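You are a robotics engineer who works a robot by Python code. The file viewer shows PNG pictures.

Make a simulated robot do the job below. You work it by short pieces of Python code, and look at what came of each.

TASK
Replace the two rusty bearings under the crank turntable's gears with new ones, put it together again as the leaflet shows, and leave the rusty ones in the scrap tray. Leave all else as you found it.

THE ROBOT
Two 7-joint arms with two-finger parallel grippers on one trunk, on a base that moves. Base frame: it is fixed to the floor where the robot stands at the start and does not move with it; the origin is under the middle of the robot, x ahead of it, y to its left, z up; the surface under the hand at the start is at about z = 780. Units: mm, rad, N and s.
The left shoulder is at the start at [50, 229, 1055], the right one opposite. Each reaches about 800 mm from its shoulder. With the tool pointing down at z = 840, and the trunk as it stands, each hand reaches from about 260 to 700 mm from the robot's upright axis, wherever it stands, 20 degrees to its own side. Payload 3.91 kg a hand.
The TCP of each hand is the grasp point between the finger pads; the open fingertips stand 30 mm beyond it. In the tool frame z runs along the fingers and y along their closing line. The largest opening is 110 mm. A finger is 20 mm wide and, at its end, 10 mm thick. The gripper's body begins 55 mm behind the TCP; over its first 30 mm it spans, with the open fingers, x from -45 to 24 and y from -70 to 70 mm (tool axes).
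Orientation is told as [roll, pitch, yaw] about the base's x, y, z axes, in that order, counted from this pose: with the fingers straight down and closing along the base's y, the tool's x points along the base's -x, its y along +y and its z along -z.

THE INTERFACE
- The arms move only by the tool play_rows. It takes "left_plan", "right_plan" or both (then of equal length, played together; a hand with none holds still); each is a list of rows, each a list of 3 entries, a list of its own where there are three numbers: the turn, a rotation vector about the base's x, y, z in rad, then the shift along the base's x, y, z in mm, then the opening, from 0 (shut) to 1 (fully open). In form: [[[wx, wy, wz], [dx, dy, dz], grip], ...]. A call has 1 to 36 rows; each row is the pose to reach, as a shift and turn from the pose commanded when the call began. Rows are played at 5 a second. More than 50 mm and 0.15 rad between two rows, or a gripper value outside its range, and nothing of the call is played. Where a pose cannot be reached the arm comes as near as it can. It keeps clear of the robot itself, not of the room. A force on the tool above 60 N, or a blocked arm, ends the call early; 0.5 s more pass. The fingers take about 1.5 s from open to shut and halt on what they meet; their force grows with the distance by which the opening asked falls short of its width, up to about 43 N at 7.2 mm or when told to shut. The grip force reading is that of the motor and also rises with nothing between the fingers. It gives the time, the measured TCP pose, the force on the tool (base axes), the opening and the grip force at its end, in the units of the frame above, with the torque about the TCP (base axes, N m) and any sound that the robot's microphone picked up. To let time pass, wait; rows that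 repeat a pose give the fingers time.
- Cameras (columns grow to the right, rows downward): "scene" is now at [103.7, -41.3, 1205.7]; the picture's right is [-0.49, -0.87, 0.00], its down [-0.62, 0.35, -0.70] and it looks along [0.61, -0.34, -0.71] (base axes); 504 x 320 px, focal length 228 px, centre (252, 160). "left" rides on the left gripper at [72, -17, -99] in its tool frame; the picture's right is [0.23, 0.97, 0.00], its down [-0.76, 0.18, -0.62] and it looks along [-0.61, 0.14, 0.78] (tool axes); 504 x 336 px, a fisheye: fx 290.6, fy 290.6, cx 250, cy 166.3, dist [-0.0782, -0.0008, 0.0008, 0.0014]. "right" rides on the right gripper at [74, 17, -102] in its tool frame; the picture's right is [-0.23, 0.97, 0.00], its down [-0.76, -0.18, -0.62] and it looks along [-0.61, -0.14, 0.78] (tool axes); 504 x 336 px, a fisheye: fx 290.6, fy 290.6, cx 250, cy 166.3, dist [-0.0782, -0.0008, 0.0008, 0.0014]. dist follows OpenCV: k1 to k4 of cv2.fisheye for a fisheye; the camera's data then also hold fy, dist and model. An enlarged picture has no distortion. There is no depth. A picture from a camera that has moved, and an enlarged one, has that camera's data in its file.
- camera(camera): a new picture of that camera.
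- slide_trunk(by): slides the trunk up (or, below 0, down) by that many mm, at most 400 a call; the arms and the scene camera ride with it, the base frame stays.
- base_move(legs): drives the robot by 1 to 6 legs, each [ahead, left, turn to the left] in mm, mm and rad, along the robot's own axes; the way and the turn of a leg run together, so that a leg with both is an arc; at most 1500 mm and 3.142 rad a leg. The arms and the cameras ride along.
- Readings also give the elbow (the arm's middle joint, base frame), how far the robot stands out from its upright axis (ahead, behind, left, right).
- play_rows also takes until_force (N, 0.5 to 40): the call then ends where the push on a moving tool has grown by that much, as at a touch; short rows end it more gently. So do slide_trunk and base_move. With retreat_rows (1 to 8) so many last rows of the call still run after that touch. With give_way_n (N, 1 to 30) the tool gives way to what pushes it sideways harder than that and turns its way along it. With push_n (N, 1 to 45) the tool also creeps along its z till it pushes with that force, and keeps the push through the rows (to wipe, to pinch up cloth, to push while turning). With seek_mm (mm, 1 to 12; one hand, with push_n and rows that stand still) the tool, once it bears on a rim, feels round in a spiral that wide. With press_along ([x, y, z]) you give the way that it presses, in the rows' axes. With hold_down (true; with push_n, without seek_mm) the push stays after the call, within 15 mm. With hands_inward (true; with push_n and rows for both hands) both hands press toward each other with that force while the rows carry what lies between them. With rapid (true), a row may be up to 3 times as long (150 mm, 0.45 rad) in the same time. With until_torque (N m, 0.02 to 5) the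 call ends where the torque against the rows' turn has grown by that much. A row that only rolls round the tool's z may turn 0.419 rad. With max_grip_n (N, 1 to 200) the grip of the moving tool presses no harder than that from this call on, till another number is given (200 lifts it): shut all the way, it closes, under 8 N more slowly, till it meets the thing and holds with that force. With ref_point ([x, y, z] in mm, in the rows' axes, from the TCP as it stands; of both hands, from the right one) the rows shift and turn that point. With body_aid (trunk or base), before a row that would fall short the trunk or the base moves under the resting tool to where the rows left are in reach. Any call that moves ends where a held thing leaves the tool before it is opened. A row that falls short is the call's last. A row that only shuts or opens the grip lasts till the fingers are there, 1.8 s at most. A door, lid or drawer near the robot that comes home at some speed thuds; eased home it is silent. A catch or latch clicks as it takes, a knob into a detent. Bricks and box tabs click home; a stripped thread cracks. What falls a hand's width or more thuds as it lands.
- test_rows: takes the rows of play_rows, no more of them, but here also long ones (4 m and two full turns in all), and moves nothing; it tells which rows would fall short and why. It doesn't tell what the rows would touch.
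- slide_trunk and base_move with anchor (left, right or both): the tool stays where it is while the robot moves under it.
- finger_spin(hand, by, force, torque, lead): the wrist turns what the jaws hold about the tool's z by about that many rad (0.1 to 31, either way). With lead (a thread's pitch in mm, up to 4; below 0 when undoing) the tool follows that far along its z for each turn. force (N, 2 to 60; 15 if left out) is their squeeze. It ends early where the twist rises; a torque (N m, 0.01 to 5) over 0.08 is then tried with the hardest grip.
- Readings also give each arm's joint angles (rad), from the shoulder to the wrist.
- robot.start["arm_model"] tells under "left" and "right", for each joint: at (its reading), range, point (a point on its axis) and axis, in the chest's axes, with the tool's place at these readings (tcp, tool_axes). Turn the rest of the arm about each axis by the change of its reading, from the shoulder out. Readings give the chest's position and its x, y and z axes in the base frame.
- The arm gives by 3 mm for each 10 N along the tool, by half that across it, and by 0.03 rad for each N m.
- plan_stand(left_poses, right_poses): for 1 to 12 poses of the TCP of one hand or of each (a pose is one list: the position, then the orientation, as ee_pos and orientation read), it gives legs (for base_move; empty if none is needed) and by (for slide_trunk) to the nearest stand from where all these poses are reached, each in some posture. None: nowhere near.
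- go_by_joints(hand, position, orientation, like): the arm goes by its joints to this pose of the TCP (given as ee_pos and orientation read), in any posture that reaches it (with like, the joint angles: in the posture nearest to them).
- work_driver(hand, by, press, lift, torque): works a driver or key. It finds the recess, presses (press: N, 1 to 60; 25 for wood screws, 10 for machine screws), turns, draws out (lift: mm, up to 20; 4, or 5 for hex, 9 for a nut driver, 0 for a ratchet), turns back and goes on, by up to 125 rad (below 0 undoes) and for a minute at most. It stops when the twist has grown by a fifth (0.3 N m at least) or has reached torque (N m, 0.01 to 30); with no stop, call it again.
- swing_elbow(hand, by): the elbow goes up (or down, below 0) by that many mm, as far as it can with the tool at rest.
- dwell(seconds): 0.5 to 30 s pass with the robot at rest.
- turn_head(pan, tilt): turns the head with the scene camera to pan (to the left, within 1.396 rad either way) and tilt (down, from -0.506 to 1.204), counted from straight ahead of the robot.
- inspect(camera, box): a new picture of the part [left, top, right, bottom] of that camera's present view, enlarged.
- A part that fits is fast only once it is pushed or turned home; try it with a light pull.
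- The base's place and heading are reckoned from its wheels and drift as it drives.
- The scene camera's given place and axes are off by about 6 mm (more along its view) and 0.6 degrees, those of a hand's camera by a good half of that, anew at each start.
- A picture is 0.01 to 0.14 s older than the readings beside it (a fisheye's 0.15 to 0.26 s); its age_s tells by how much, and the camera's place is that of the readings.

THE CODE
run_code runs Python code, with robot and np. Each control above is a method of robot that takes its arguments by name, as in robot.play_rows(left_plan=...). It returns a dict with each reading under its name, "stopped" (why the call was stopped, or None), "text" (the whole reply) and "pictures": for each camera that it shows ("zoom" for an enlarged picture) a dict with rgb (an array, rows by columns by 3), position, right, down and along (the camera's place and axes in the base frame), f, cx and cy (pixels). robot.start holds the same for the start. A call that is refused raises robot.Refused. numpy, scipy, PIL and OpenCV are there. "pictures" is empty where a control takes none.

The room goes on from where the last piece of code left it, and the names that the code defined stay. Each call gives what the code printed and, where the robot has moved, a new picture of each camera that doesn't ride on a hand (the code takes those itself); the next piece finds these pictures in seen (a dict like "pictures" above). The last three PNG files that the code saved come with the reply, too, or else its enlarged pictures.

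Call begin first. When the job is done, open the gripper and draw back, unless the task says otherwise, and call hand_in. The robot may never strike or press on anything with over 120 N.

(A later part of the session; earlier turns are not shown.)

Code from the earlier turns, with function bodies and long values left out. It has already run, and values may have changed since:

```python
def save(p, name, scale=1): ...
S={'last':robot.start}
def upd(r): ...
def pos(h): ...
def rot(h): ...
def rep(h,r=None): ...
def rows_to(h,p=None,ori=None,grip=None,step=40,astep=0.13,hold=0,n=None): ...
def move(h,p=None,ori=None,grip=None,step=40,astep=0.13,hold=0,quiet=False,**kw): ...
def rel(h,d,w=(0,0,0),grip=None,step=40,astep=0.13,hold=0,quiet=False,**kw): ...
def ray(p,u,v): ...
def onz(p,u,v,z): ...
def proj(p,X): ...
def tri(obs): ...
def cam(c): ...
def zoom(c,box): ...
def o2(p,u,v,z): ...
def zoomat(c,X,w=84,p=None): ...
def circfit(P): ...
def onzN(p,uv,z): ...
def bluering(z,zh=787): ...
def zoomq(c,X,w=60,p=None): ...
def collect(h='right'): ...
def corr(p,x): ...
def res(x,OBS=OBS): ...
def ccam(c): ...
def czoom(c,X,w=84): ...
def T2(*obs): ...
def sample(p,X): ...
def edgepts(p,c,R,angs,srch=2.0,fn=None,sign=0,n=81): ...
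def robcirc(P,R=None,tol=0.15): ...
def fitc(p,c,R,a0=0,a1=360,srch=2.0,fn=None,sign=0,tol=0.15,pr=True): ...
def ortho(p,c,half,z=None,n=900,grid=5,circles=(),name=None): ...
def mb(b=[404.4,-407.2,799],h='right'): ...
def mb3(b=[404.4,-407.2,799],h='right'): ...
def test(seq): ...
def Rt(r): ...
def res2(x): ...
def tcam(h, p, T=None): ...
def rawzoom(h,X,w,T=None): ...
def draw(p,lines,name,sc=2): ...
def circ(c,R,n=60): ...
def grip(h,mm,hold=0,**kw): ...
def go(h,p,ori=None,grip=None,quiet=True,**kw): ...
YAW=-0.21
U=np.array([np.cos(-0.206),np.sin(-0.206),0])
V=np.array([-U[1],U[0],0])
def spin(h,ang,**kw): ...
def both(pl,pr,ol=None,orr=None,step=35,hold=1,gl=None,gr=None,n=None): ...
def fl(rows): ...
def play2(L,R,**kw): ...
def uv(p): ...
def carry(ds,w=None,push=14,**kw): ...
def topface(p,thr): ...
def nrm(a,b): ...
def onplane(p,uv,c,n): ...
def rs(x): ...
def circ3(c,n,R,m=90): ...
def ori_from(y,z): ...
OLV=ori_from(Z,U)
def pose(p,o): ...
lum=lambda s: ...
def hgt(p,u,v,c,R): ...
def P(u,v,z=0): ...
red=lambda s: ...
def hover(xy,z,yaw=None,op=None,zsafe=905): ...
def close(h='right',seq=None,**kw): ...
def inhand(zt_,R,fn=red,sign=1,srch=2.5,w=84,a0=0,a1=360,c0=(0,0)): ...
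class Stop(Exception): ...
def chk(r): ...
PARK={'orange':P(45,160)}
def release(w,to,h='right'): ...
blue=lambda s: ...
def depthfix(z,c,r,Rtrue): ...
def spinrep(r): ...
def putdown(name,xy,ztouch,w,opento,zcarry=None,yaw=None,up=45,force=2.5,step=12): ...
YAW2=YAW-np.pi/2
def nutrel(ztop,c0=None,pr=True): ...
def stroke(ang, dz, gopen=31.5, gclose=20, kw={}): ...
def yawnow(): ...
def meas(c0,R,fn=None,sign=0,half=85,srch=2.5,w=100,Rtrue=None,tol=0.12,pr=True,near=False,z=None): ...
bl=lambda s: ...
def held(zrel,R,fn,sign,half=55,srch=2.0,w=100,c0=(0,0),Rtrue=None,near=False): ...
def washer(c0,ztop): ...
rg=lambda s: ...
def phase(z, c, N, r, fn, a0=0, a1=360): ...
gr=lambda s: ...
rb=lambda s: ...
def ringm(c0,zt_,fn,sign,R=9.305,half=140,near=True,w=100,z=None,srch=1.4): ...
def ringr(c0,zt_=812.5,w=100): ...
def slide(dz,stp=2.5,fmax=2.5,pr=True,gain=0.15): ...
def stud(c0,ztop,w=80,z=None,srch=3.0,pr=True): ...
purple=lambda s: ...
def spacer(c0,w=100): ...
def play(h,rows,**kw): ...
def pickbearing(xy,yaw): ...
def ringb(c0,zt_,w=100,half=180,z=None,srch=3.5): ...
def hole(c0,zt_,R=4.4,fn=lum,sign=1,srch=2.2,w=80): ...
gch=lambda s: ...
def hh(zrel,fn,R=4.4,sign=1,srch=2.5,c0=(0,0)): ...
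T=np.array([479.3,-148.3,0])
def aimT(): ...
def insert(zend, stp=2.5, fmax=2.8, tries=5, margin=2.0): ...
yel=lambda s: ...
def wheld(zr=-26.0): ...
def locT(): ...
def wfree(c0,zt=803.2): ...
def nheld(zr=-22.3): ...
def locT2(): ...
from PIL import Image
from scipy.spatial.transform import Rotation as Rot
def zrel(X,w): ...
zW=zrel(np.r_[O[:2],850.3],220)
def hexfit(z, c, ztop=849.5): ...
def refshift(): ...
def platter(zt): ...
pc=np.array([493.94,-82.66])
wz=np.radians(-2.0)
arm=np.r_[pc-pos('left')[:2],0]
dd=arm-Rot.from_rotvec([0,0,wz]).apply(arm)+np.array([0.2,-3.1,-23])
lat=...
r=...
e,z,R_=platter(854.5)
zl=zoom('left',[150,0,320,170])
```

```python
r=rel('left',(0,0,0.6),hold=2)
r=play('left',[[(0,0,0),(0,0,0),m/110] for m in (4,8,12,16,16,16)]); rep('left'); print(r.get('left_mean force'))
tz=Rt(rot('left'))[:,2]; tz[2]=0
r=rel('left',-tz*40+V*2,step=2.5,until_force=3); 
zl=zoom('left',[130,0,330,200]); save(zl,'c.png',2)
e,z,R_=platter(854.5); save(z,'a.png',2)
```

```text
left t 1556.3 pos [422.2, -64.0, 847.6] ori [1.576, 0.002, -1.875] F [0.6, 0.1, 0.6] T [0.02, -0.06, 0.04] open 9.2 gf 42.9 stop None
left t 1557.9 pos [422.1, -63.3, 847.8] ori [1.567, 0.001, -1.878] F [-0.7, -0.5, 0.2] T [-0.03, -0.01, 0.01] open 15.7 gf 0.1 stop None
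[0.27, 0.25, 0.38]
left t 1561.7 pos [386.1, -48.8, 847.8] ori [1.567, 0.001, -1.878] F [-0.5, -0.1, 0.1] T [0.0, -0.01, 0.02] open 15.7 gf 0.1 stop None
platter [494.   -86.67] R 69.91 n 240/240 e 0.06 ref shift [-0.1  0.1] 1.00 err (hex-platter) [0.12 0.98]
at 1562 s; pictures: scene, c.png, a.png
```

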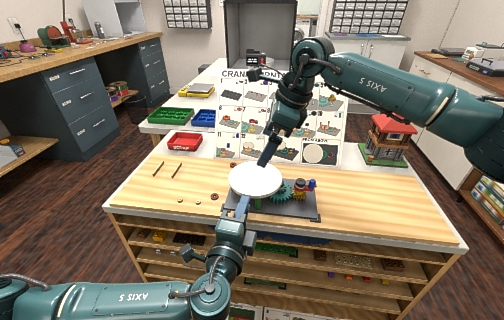

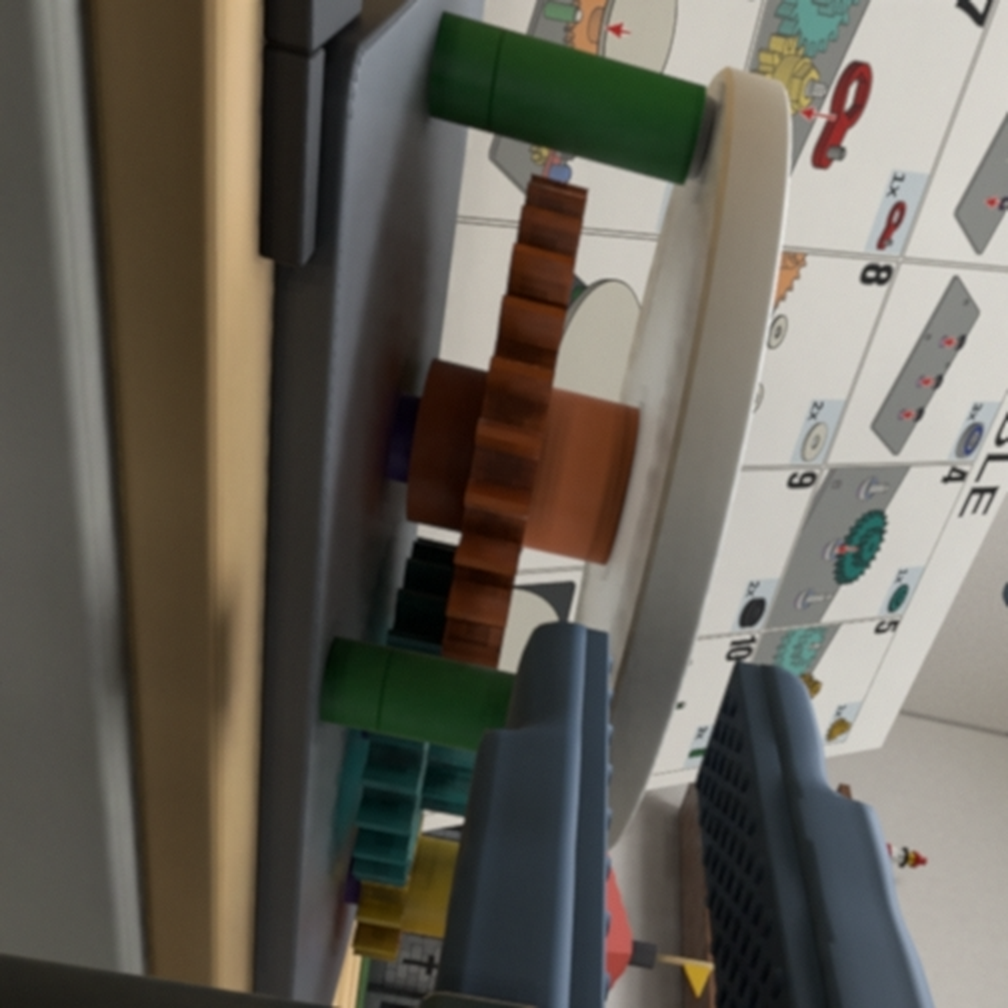

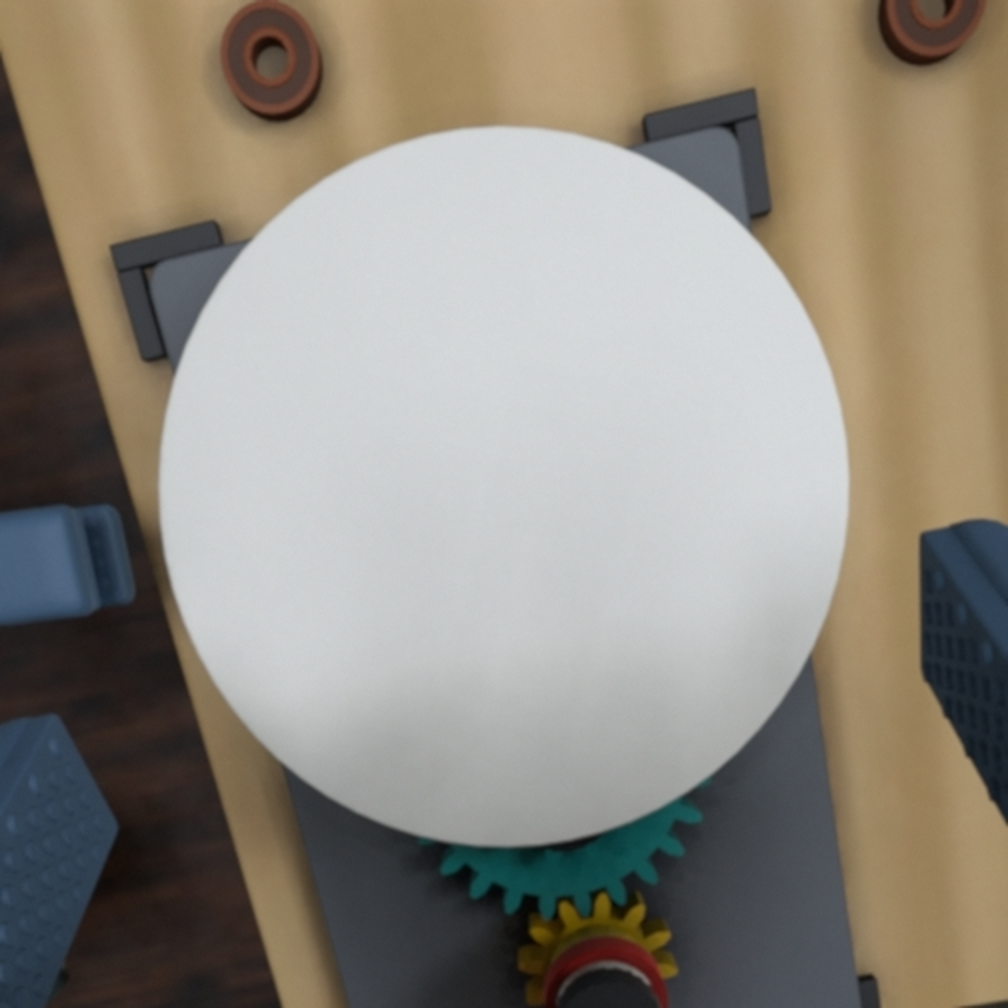

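```python
r=rel('left',-U*35,step=8,quiet=True)
r=rel('left',-V*75+[0,0,0],step=10,hold=3)
pl=cam('left'); save(pl,'c.png',2)
zl=zoom('left',[130,0,330,200]); save(zl,'a.png',2)
Yn=np.array([469.3,-202.2,0]); Hn=Yn-30*V
move('right',np.r_[Hn[:2],990],[0,0,YAW2],grip=30/110,step=20,astep=0.1,quiet=True)
go('right',np.r_[Hn[:2],915],[0,0,YAW2])
zH=rawzoom('right',np.r_[Hn[:2],860],120); save(zH,'b.png',2)
```

```text
left t 1565.4 pos [335.5, -115.4, 847.4] ori [1.567, 0.002, -1.876] F [0.3, -0.2, -0.4] T [0.02, -0.01, 0.0] open 15.7 gf 0.0 stop None
at 1569 s; pictures: scene, c.png, a.png, b.png
```

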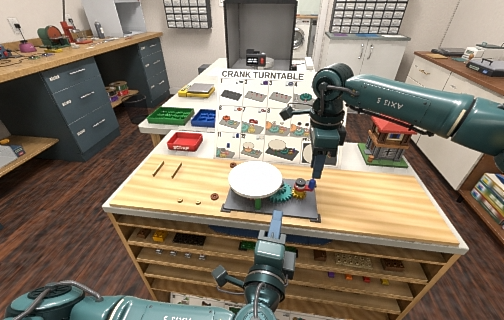

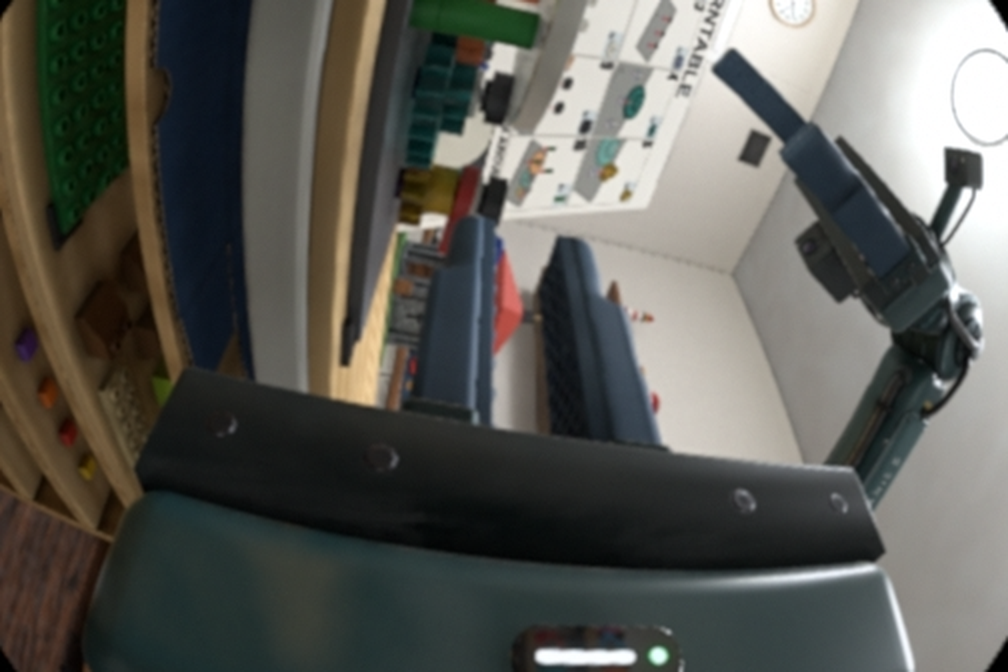

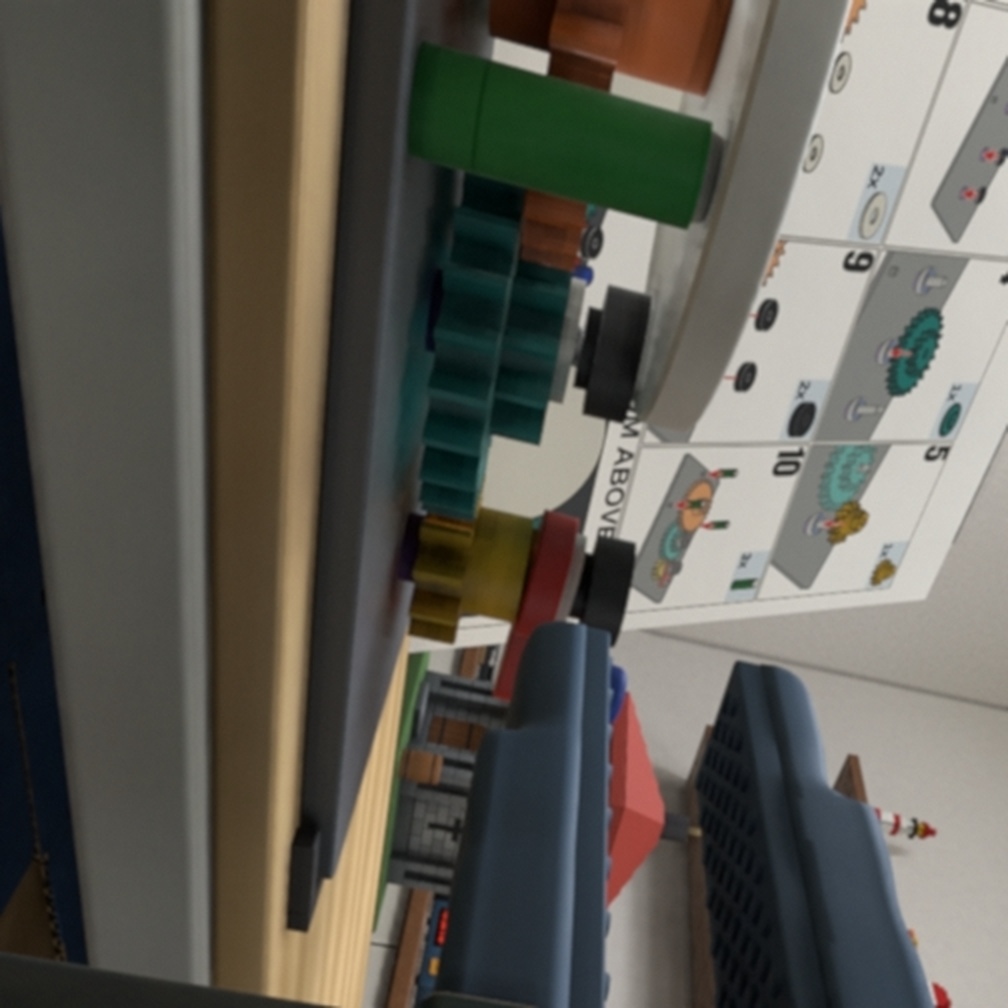

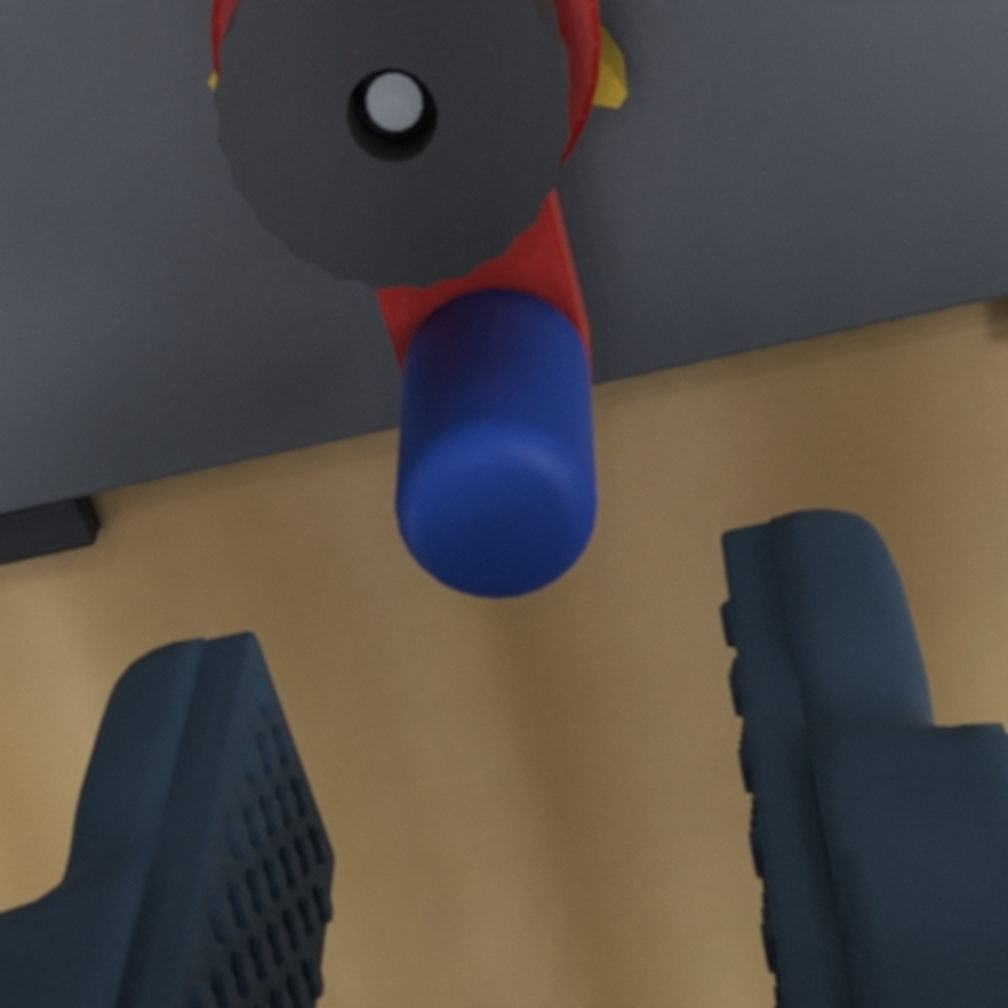

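```python
r=rel('left',V*55,step=10,hold=3)
cHn=o2(zH,497,505,857); cYn=o2(zH,394,102,850); print(cHn,cYn,np.linalg.norm((cHn-cYn)[:2]),cHn-zH['tcp'])
d=cHn-zH['tcp']
rel('right',(d[0],d[1],-18),step=6,hold=2,grip=24/110)
r=rel('right',(0,0,-19),step=2,until_force=2.5)
z=rawzoom('right',np.array([0,0,-20.]),120,T=np.zeros(3)); save(z,'b.png',2)
zl0=zoom('left',[130,0,330,200]); save(zl0,'a.png',2)
```

```text
left t 1571.2 pos [346.4, -62.2, 848.3] ori [1.567, 0.002, -1.878] F [-0.8, -0.1, 0.0] T [0.0, -0.02, 0.02] open 15.7 gf 0.1 stop None
[ 463.06 -229.33  857.  ] [ 468.58 -200.32  850.  ] 29.533953859386795 [ -1.46   2.08 -56.13]
right t 1572.5 pos [462.7, -228.4, 898.9] ori [-0.003, -0.006, -1.782] F [0.7, 0.1, -0.9] T [0.01, -0.02, -0.01] open 23.4 gf 0.0 stop None
right t 1574.9 pos [462.5, -229.1, 878.2] ori [-0.003, -0.006, -1.782] F [-0.3, -0.7, 0.3] T [0.01, 0.02, -0.01] open 23.4 gf 0.0 stop None
at 1575 s; pictures: scene, b.png, a.png
```

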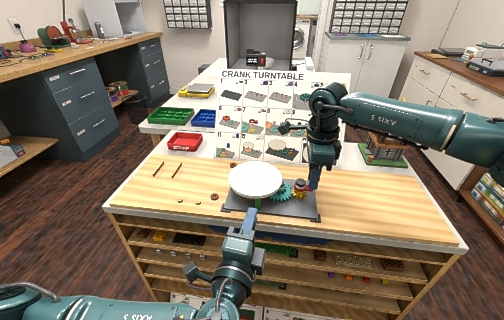

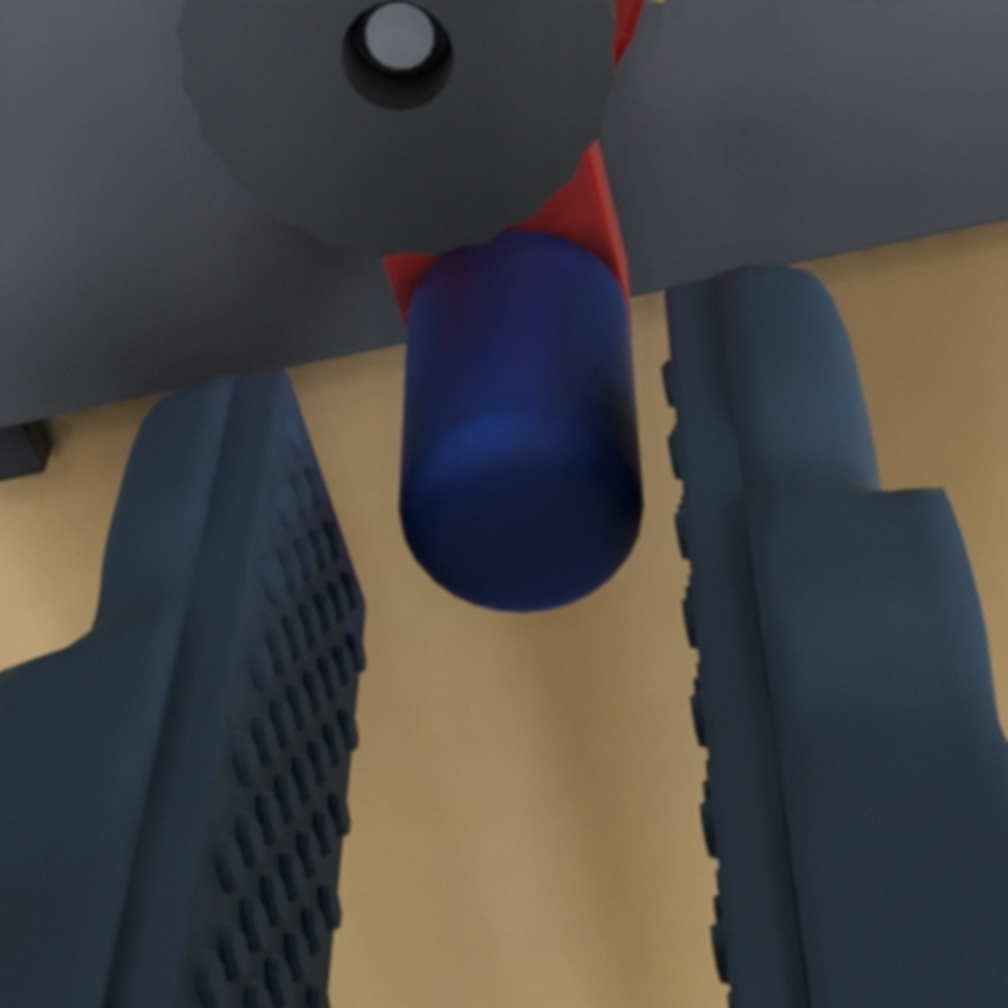

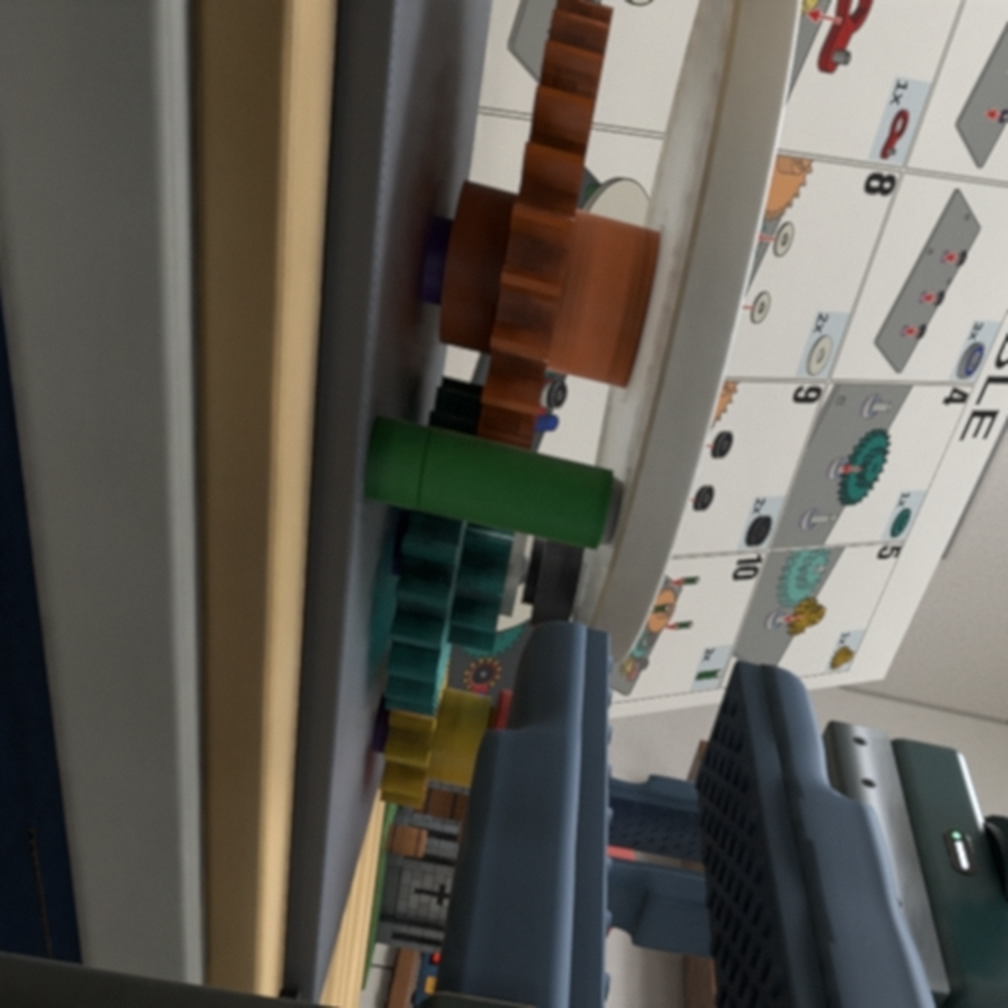

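```python
grip('right',19.5,hold=2)
Yr=o2(z,399,36,850-878.5); print(Yr)
def crank(a,n):
    rows=[]
    for i in range(1,n+1):
        w=a*i/n; Rz=Rot.from_rotvec([0,0,w]); arm=np.r_[Yr[:2],0]
        rows.append([(0,0,w),arm-Rz.apply(arm),19.5/110])
    r=play('right',rows+[rows[-1]]*2,until_force=4); rep('right'); print(r.get('right_mean force'))
    Yr[:]=Rot.from_rotvec([0,0,a]).apply(Yr)
    return r
r=crank(0.8,16)
zl1=zoom('left',[130,0,330,200])
im=Image.new('RGB',(1008,1008)); im.paste(Image.fromarray(zl0['rgb']).resize((1008,1008)).crop((300,0,804,1008)),(0,0)); im.paste(Image.fromarray(zl1['rgb']).resize((1008,1008)).crop((300,0,804,1008)),(504,0)); im.save('a.png')
z2=zoomat('scene',np.r_[T[:2],830],120); save(z2,'c.png',2)
```

```text
[  6.39  28.86 -28.5 ]
right t 1579.7 pos [485.3, -223.7, 878.7] ori [-0.003, 0.002, -0.984] F [0.2, 0.4, 0.5] T [-0.03, 0.03, -0.01] open 19.6 gf 0.6 stop None
[0.17, -0.38, 0.17]
at 1580 s; pictures: scene, a.png, c.png
```

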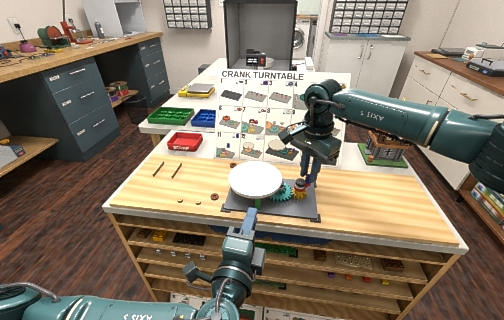

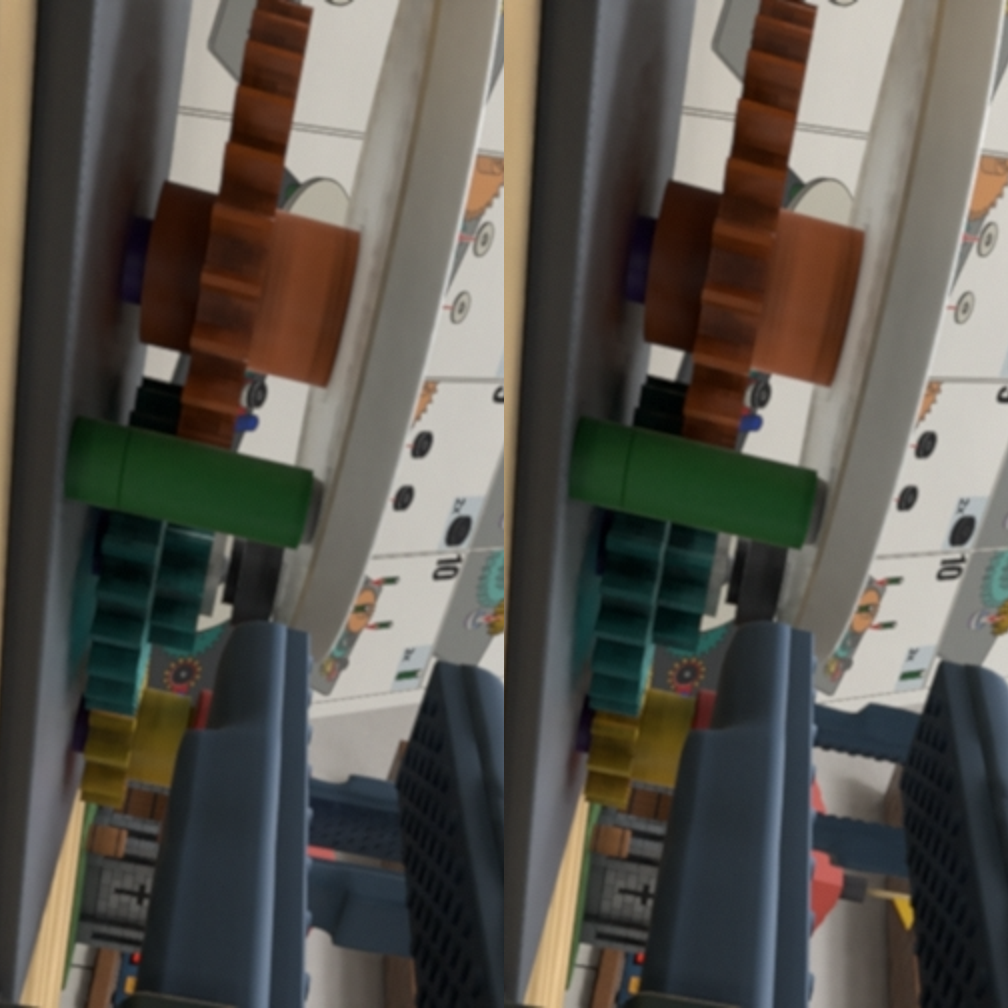

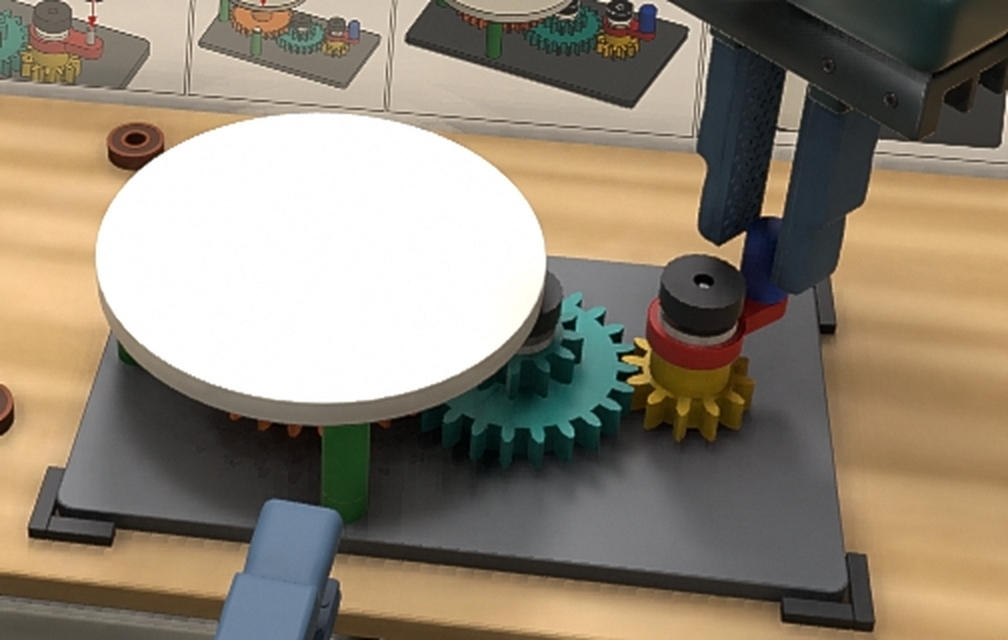

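```python
ims=[zl1]
for k in range(4):
    r=crank(-0.4,8)
    if r['stopped']: break
    ims.append(zoom('left',[130,0,330,200]))
im=Image.new('RGB',(200*len(ims),900))
for i,q in enumerate(ims): im.paste(Image.fromarray(q['rgb']).resize((1008,1008)).crop((430,0,630,900)),(200*i,0))
im.save('a.png')
```

```text
right t 1581.9 pos [472.7, -228.8, 878.8] ori [0.001, -0.001, -1.384] F [-0.5, -0.2, -0.2] T [0.0, 0.02, -0.01] open 19.6 gf 0.0 stop None
[0.0, -0.3, -0.4]
right t 1584.1 pos [462.2, -229.6, 879.7] ori [0.0, 0.0, -1.779] F [0.5, 0.0, 0.5] T [-0.01, -0.03, -0.01] open 19.6 gf 0.3 stop None
[0.29, -0.53, 0.52]
right t 1586.3 pos [450.6, -223.5, 878.7] ori [-0.003, -0.002, -2.186] F [0.4, -0.7, -0.3] T [-0.03, 0.02, 0.0] open 19.6 gf 0.4 stop None
[-0.18, 0.13, 0.2]
right t 1588.5 pos [443.2, -215.4, 878.3] ori [-0.003, -0.003, -2.582] F [1.5, 0.2, 1.0] T [-0.01, 0.0, 0.02] open 19.6 gf 0.1 stop None
[0.05, 0.21, -0.1]
at 1589 s; pictures: scene, a.png
```

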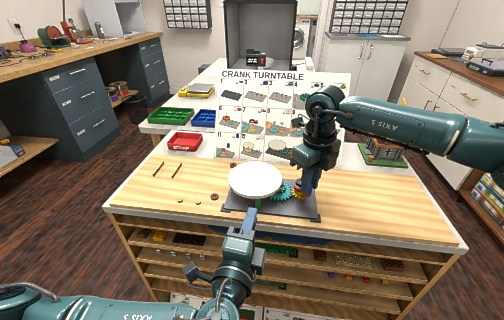

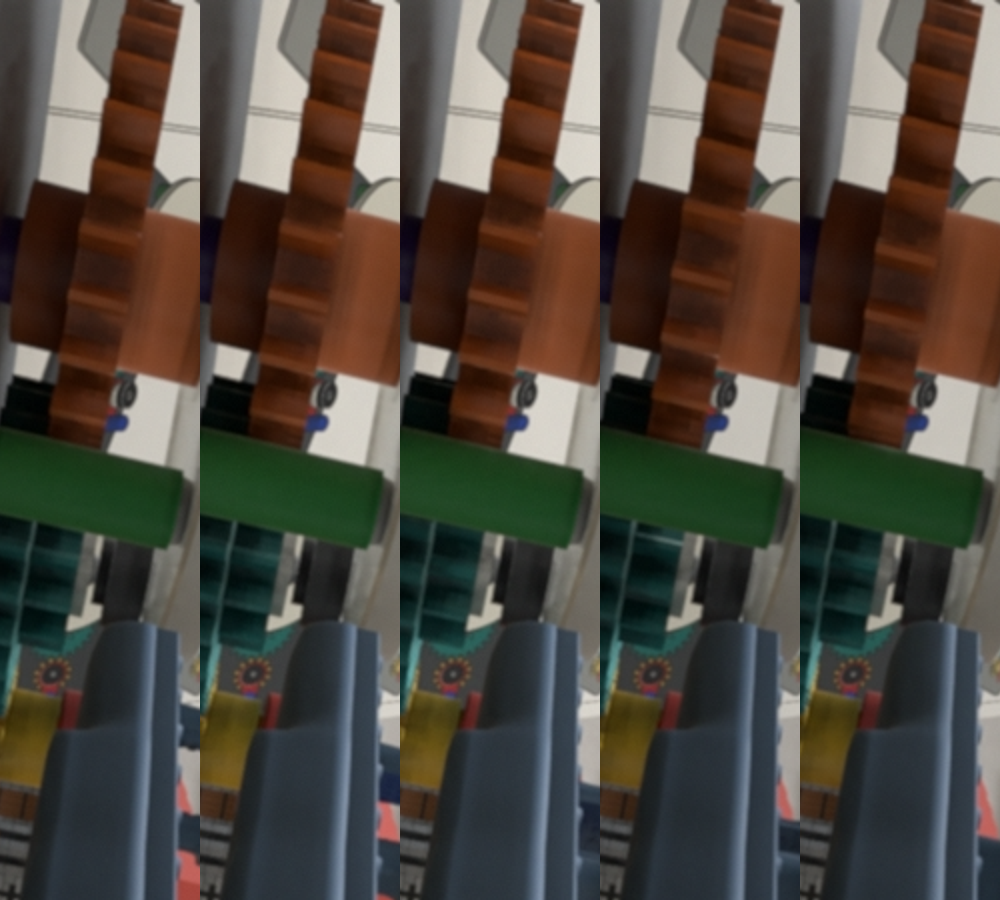

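```python
r=crank(0.85,17)
grip('right',28,hold=2)
rel('right',(0,0,60),step=8,hold=2)
z2=zoomat('scene',np.r_[T[:2],830],120); save(z2,'c.png',2)
move('right',[430,-330,990],[0,0,-0.9],grip=0.5,step=25,astep=0.1)
print(S['last']['left_joint angles'])
for k,j in enumerate(robot.start['arm_model']['left']['joints'] if 'joints' in robot.start['arm_model']['left'] else []): print(k,j['range'],j['at'])
print(robot.start['left_joint angles'],robot.start['left_ee_pos'],robot.start['left_orientation'])
```

```text
right t 1592.5 pos [464.7, -228.6, 879.4] ori [-0.004, -0.002, -1.735] F [0.5, 0.3, -0.4] T [0.0, 0.0, 0.02] open 19.6 gf 0.3 stop None
[-0.01, -0.03, 0.13]
right t 1595.7 pos [463.4, -228.3, 939.0] ori [-0.003, -0.002, -1.735] F [0.4, -0.4, -0.2] T [0.03, -0.02, 0.0] open 28.6 gf 0.0 stop None
right t 1597.9 pos [429.6, -329.5, 990.0] ori [0.005, 0.0, -0.9] F [-0.3, 0.5, 0.4] T [0.0, -0.03, 0.02] open 54.3 gf 0.1 stop None
[0.836, 0.415, -1.665, 2.049, -0.778, -1.365, 0.017]
[1.806, 0.314, -1.328, 1.625, -1.319, 1.866, -1.765] [416.3, 29.9, 1032.0] [0.0, -0.001, -0.001]
at 1598 s; pictures: scene, c.png
```

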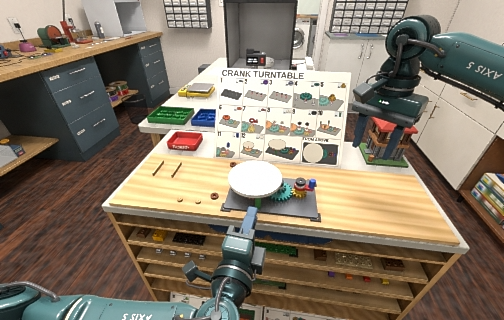

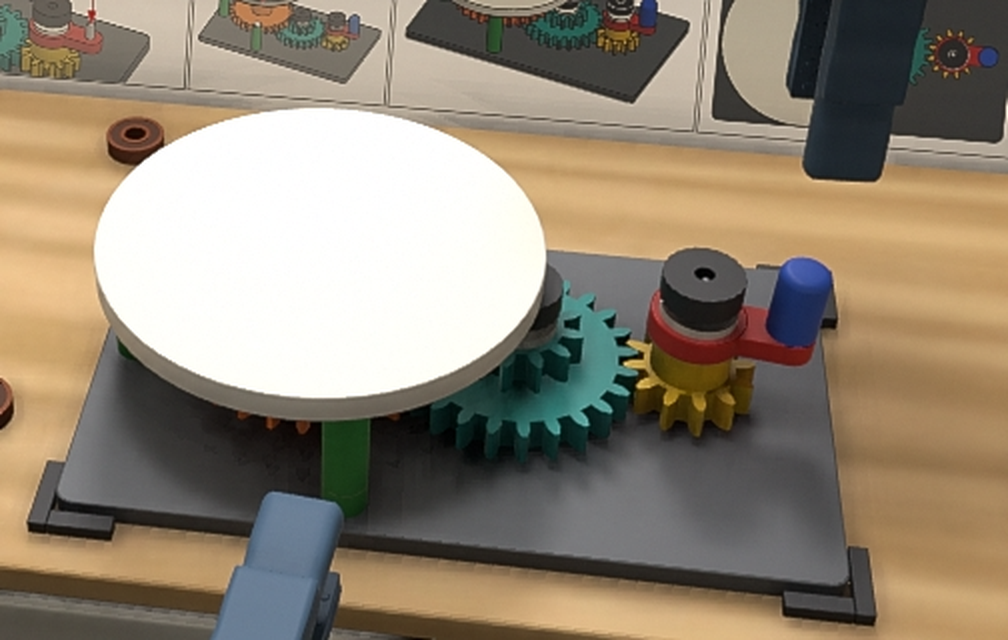

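```python
chk(rel('left',(0,30,110),step=20))
chk(move('left',[370,230,1040],OLV.as_euler('xyz'),step=25,grip=40/110))
try:
    r=robot.go_by_joints(hand='left',position=[340,230,1040],orientation=[0,0,-0.21],like=[1.5,0.6,-1.328,1.625,-1.319,1.866,-1.765]); upd(r); print(r['stopped']); rep('left'); print(r['left_joint angles'],r['left_elbow'])
except robot.Refused as ex: print('refused',ex)
```

```text
left t 1599.6 pos [346.7, -32.2, 958.6] ori [1.567, 0.002, -1.876] F [0.1, 0.2, 0.2] T [0.03, 0.01, 0.01] open 15.7 gf 0.1 stop None
['left hand out of reach, approached as far as the arm can: row 6 (row 6: joint 4 at its end (1 is at the shoulder); short by 18.0 mm and 0.0 rad)']
Traceback (most recent call last):
  File "code186", line 2, in <module>
    chk(move('left',[370,230,1040],OLV.as_euler('xyz'),step=25,grip=40/110))
        ~~~~^^^^^^^^^^^^^^^^^^^^^^^^^^^^^^^^^^^^^^^^^^^^^^^^^^^^^^^^^^^^^^^
  File "code3", line 30, in move
    r=play(h,rows,**kw)
  File "code101", line 5, in play
    print([l for l in r['text'].split('\n') if 'out of reach' in l]); raise Stop('reach')
                                                                      ^^^^^^^^^^^^^^^^^^^
Stop: reach
at 1601 s; pictures: scene
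```

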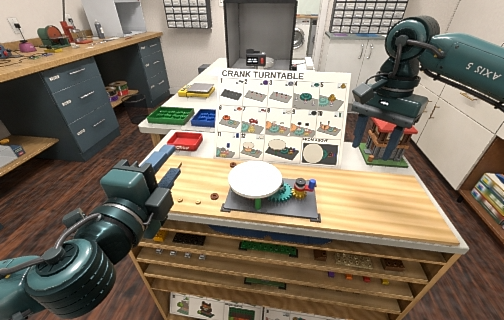

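```python
rep('left'); print(S['last']['left_joint angles'])
chk(rel('left',(30,60,50),step=20))
try:
    r=robot.go_by_joints(hand='left',position=[350,220,1050],orientation=[0,0,-0.21],like=[1.5,0.6,-1.328,1.625,-1.319,1.866,-1.765]); upd(r); print(r['stopped']); rep('left'); print(r['left_joint angles'],r['left_elbow'])
except robot.Refused as ex: print('refused',ex)
```

```text
left t 1601.2 pos [356.4, 82.8, 993.2] ori [1.572, 0.001, -1.839] F [-0.9, -0.1, -0.5] T [0.02, -0.01, -0.03] open 40.4 gf 0.1 stop None
   >> left hand out of reach, approached as far as the arm can: row 6 (row 6: joint 4 at its end (1 is at the shoulder); short by 18.0 mm and 0.0 rad)
[1.061, 0.963, -1.398, 2.512, -0.346, -1.236, -0.087]
left t 1602.6 pos [388.2, 141.6, 1045.2] ori [1.574, 0.004, -1.837] F [0.1, -0.2, 1.3] T [0.04, -0.03, 0.0] open 40.4 gf 0.1 stop None
None
left t 1606.7 pos [350.0, 220.0, 1051.5] ori [-0.002, -0.001, -0.214] F [0.1, 0.2, 0.1] T [-0.01, 0.01, 0.0] open 40.4 gf 0.1 stop None
[2.084, 0.929, -1.696, 1.751, -1.213, 1.798, -2.517] [141.5, 425.3, 1166.2]
at 1607 s; pictures: scene
```

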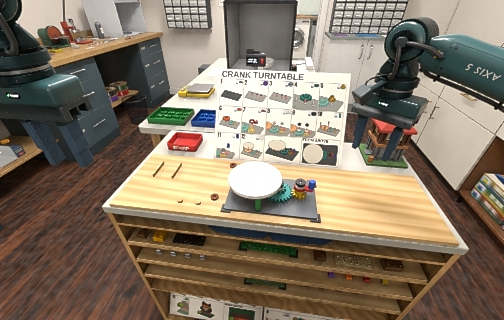

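```python
r1=o2(zW,311,72,799); r2=o2(zW,905,18,799); print(r1,r2,PARK['rust1'],PARK['rust2'])
chk(move('right',[270,-400,1000],[0,0,-0.6],step=25,astep=0.1))
r=robot.base_move(legs=[[125,150,0.0]]); upd(r); print(r['stopped'],r['robot x, y, heading']); rep('left'); rep('right')
r=robot.turn_head(pan=-0.15,tilt=0.65); upd(r)
z2=zoomat('scene',np.array([778,150,800.]),120); save(z2,'c.png',2)
```

```text
[487.59  23.8  799.  ] [626.82 -26.5  799.  ] [486.68  25.74   0.  ] [624.89 -26.63   0.  ]
right t 1608.7 pos [269.8, -401.7, 1001.2] ori [0.0, -0.004, -0.592] F [-0.5, 0.2, -1.1] T [-0.05, 0.03, -0.04] open 54.3 gf 0.1 stop None
None [41.6, 105.7, -0.003]
left t 1610.9 pos [475.7, 368.8, 1049.6] ori [-0.003, 0.001, -0.217] F [-1.7, -0.5, 0.3] T [0.02, 0.0, -0.03] open 40.4 gf 0.1 stop None
right t 1610.9 pos [395.2, -251.6, 1000.0] ori [0.0, -0.001, -0.598] F [-0.8, 0.6, -0.3] T [0.01, 0.03, 0.01] open 54.3 gf 0.0 stop None
at 1612 s; pictures: scene, c.png
```

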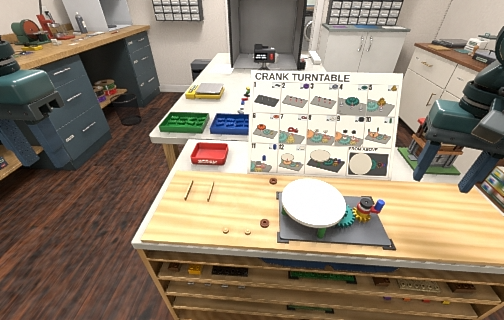

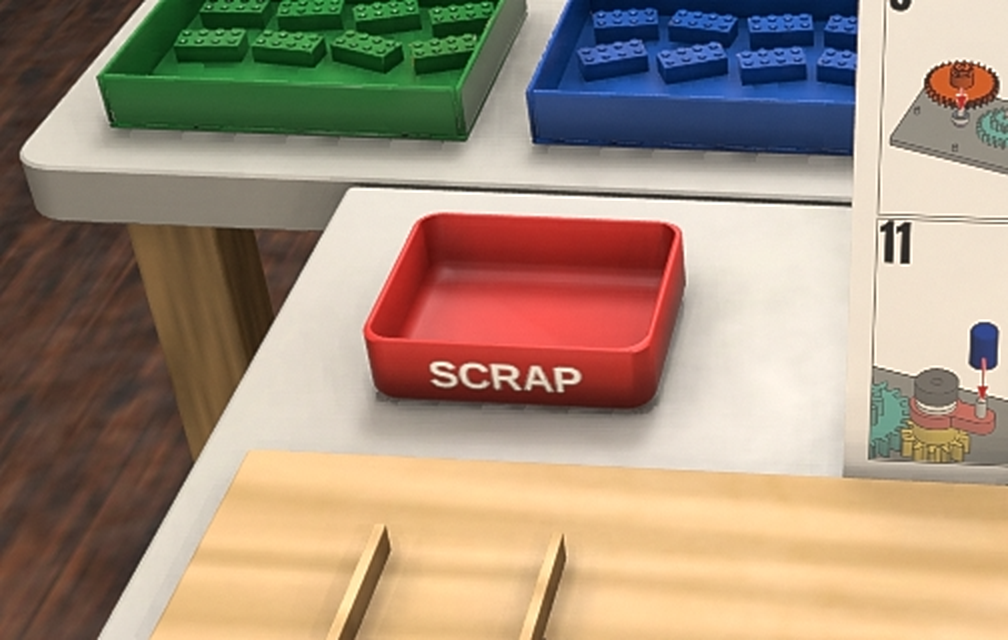

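```python
TC=np.array([o2(z2,u,v,812) for u,v in [(363,335),(655,347),(688,222),(420,211)]]); print(TC,TC.mean(0)); TRAY=TC.mean(0)
pL=pos('left'); RLn=rot('left')
for tl in (0,10,20,30):
    Ro=Rot.from_rotvec(-V*np.radians(tl))*Rot.from_euler('xyz',[0,0,YAW]); w=(Ro*RLn.inv()).as_rotvec()
    rows=[[list(w),list(np.r_[TRAY[:2],zz]-pL),0.3] for zz in (880,815)]
    r=robot.test_rows(left_plan=rows); print(tl,Rt(Ro)[:,2],r['text'][:300].replace('\n',' | '))
chk(move('left',[470,150,980],[0,0,-1.0],step=25,astep=0.12,quiet=True))
chk(move('left',[r1[0],r1[1],920],[0,0,YAW2],step=20,astep=0.12,grip=42/110,quiet=True))
chk(move('left',[r1[0],r1[1],880],[0,0,YAW2],step=10,hold=3))
pl=cam('left'); save(pl,'b.png',2)
zl=zoom('left',[170,20,330,180]); save(zl,'a.png',2)
print(proj(zl,r1))
```

```text
[[757.52 199.68 812.  ]
 [733.95  93.05 812.  ]
 [816.44  75.24 812.  ]
 [840.82 182.28 812.  ]] [787.18 137.56 812.  ]
0 [ 0.  0. -1.] left hand would fall short: row 1, 2 (row 1: joint 7 at its end (1 is at the shoulder); short by 135.0 mm and 0.0 rad; no clear posture reaches the last pose from here; it does with the base 200.0 mm ahead and 0.0 to the left; with body_aid the robot looks for a place from which the rows are in reac
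10 [ 0.17 -0.04 -0.98] left hand would fall short: row 1, 2 (row 1: joint 7 at its end (1 is at the shoulder); short by 102.0 mm and 0.035 rad; no clear posture reaches the last pose from here; it does with the base 200.0 mm ahead and 0.0 to the left; with body_aid the robot looks for a place from which the rows are in re
20 [ 0.33 -0.07 -0.94] left hand would fall short: row 1, 2 (row 1: joint 7 at its end (1 is at the shoulder); short by 66.0 mm and 0.052 rad; no clear posture reaches the last pose from here; it does with the base 100.0 mm ahead and 0.0 to the left; with body_aid the robot looks for a place from which the rows are in rea
30 [ 0.49 -0.1  -0.87] left hand would fall short: row 1, 2 (row 1: the arm is stretched; short by 25.0 mm and 0.035 rad; no clear posture reaches the last pose from here; it does with the base 100.0 mm ahead and 0.0 to the left; with body_aid the robot looks for a place from which the rows are in reach)
['left hand out of reach, approached as far as the arm can: row 3 (row 3: joint 7 at its end (1 is at the shoulder); short by 9.0 mm and 0.052 rad)']
Traceback (most recent call last):
  File "code189", line 8, in <module>
    chk(move('left',[r1[0],r1[1],920],[0,0,YAW2],step=20,astep=0.12,grip=42/110,quiet=True))
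        ~~~~^^^^^^^^^^^^^^^^^^^^^^^^^^^^^^^^^^^^^^^^^^^^^^^^^^^^^^^^^^^^^^^^^^^^^^^^^^^^^^^
  File "code3", line 30, in move
    r=play(h,rows,**kw)
  File "code101", line 5, in play
    print([l for l in r['text'].split('\n') if 'out of reach' in l]); raise Stop('reach')
                                                                      ^^^^^^^^^^^^^^^^^^^
Stop: reach
at 1615 s; pictures: scene
```

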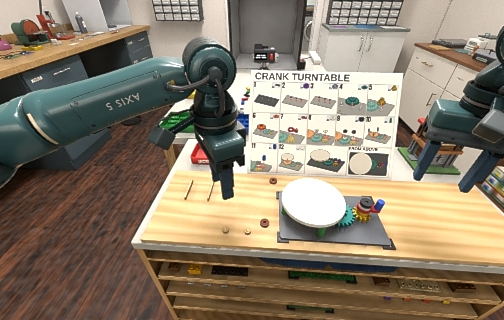

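```python
rep('left'); print(S['last']['left_joint angles'])
chk(move('left',[440,280,1000],[0,0,0.8],step=20,astep=0.13)); print(S['last']['left_joint angles'])
r=robot.turn_head(pan=-0.2,tilt=1.2); upd(r)
p=cam('scene'); save(p,'a.png',2)
pl=cam('left'); save(pl,'b.png',2)
```

```text
left t 1615.5 pos [475.2, 110.2, 962.3] ori [-0.003, -0.005, -1.242] F [0.7, 0.4, -0.7] T [0.04, 0.02, 0.03] open 42.5 gf 0.1 stop None
   >> left hand out of reach, approached as far as the arm can: row 3 (row 3: joint 7 at its end (1 is at the shoulder); short by 9.0 mm and 0.052 rad)
[1.607, 0.246, -1.356, 1.609, -1.524, 1.787, -3.012]
left t 1619.1 pos [440.8, 282.6, 998.3] ori [-0.005, 0.0, 0.801] F [-1.0, -0.8, 0.2] T [0.01, -0.01, 0.02] open 42.5 gf 0.1 stop None
[1.742, 0.806, -1.384, 1.969, -1.337, 1.803, -1.136]
at 1620 s; pictures: scene, a.png, b.png
```

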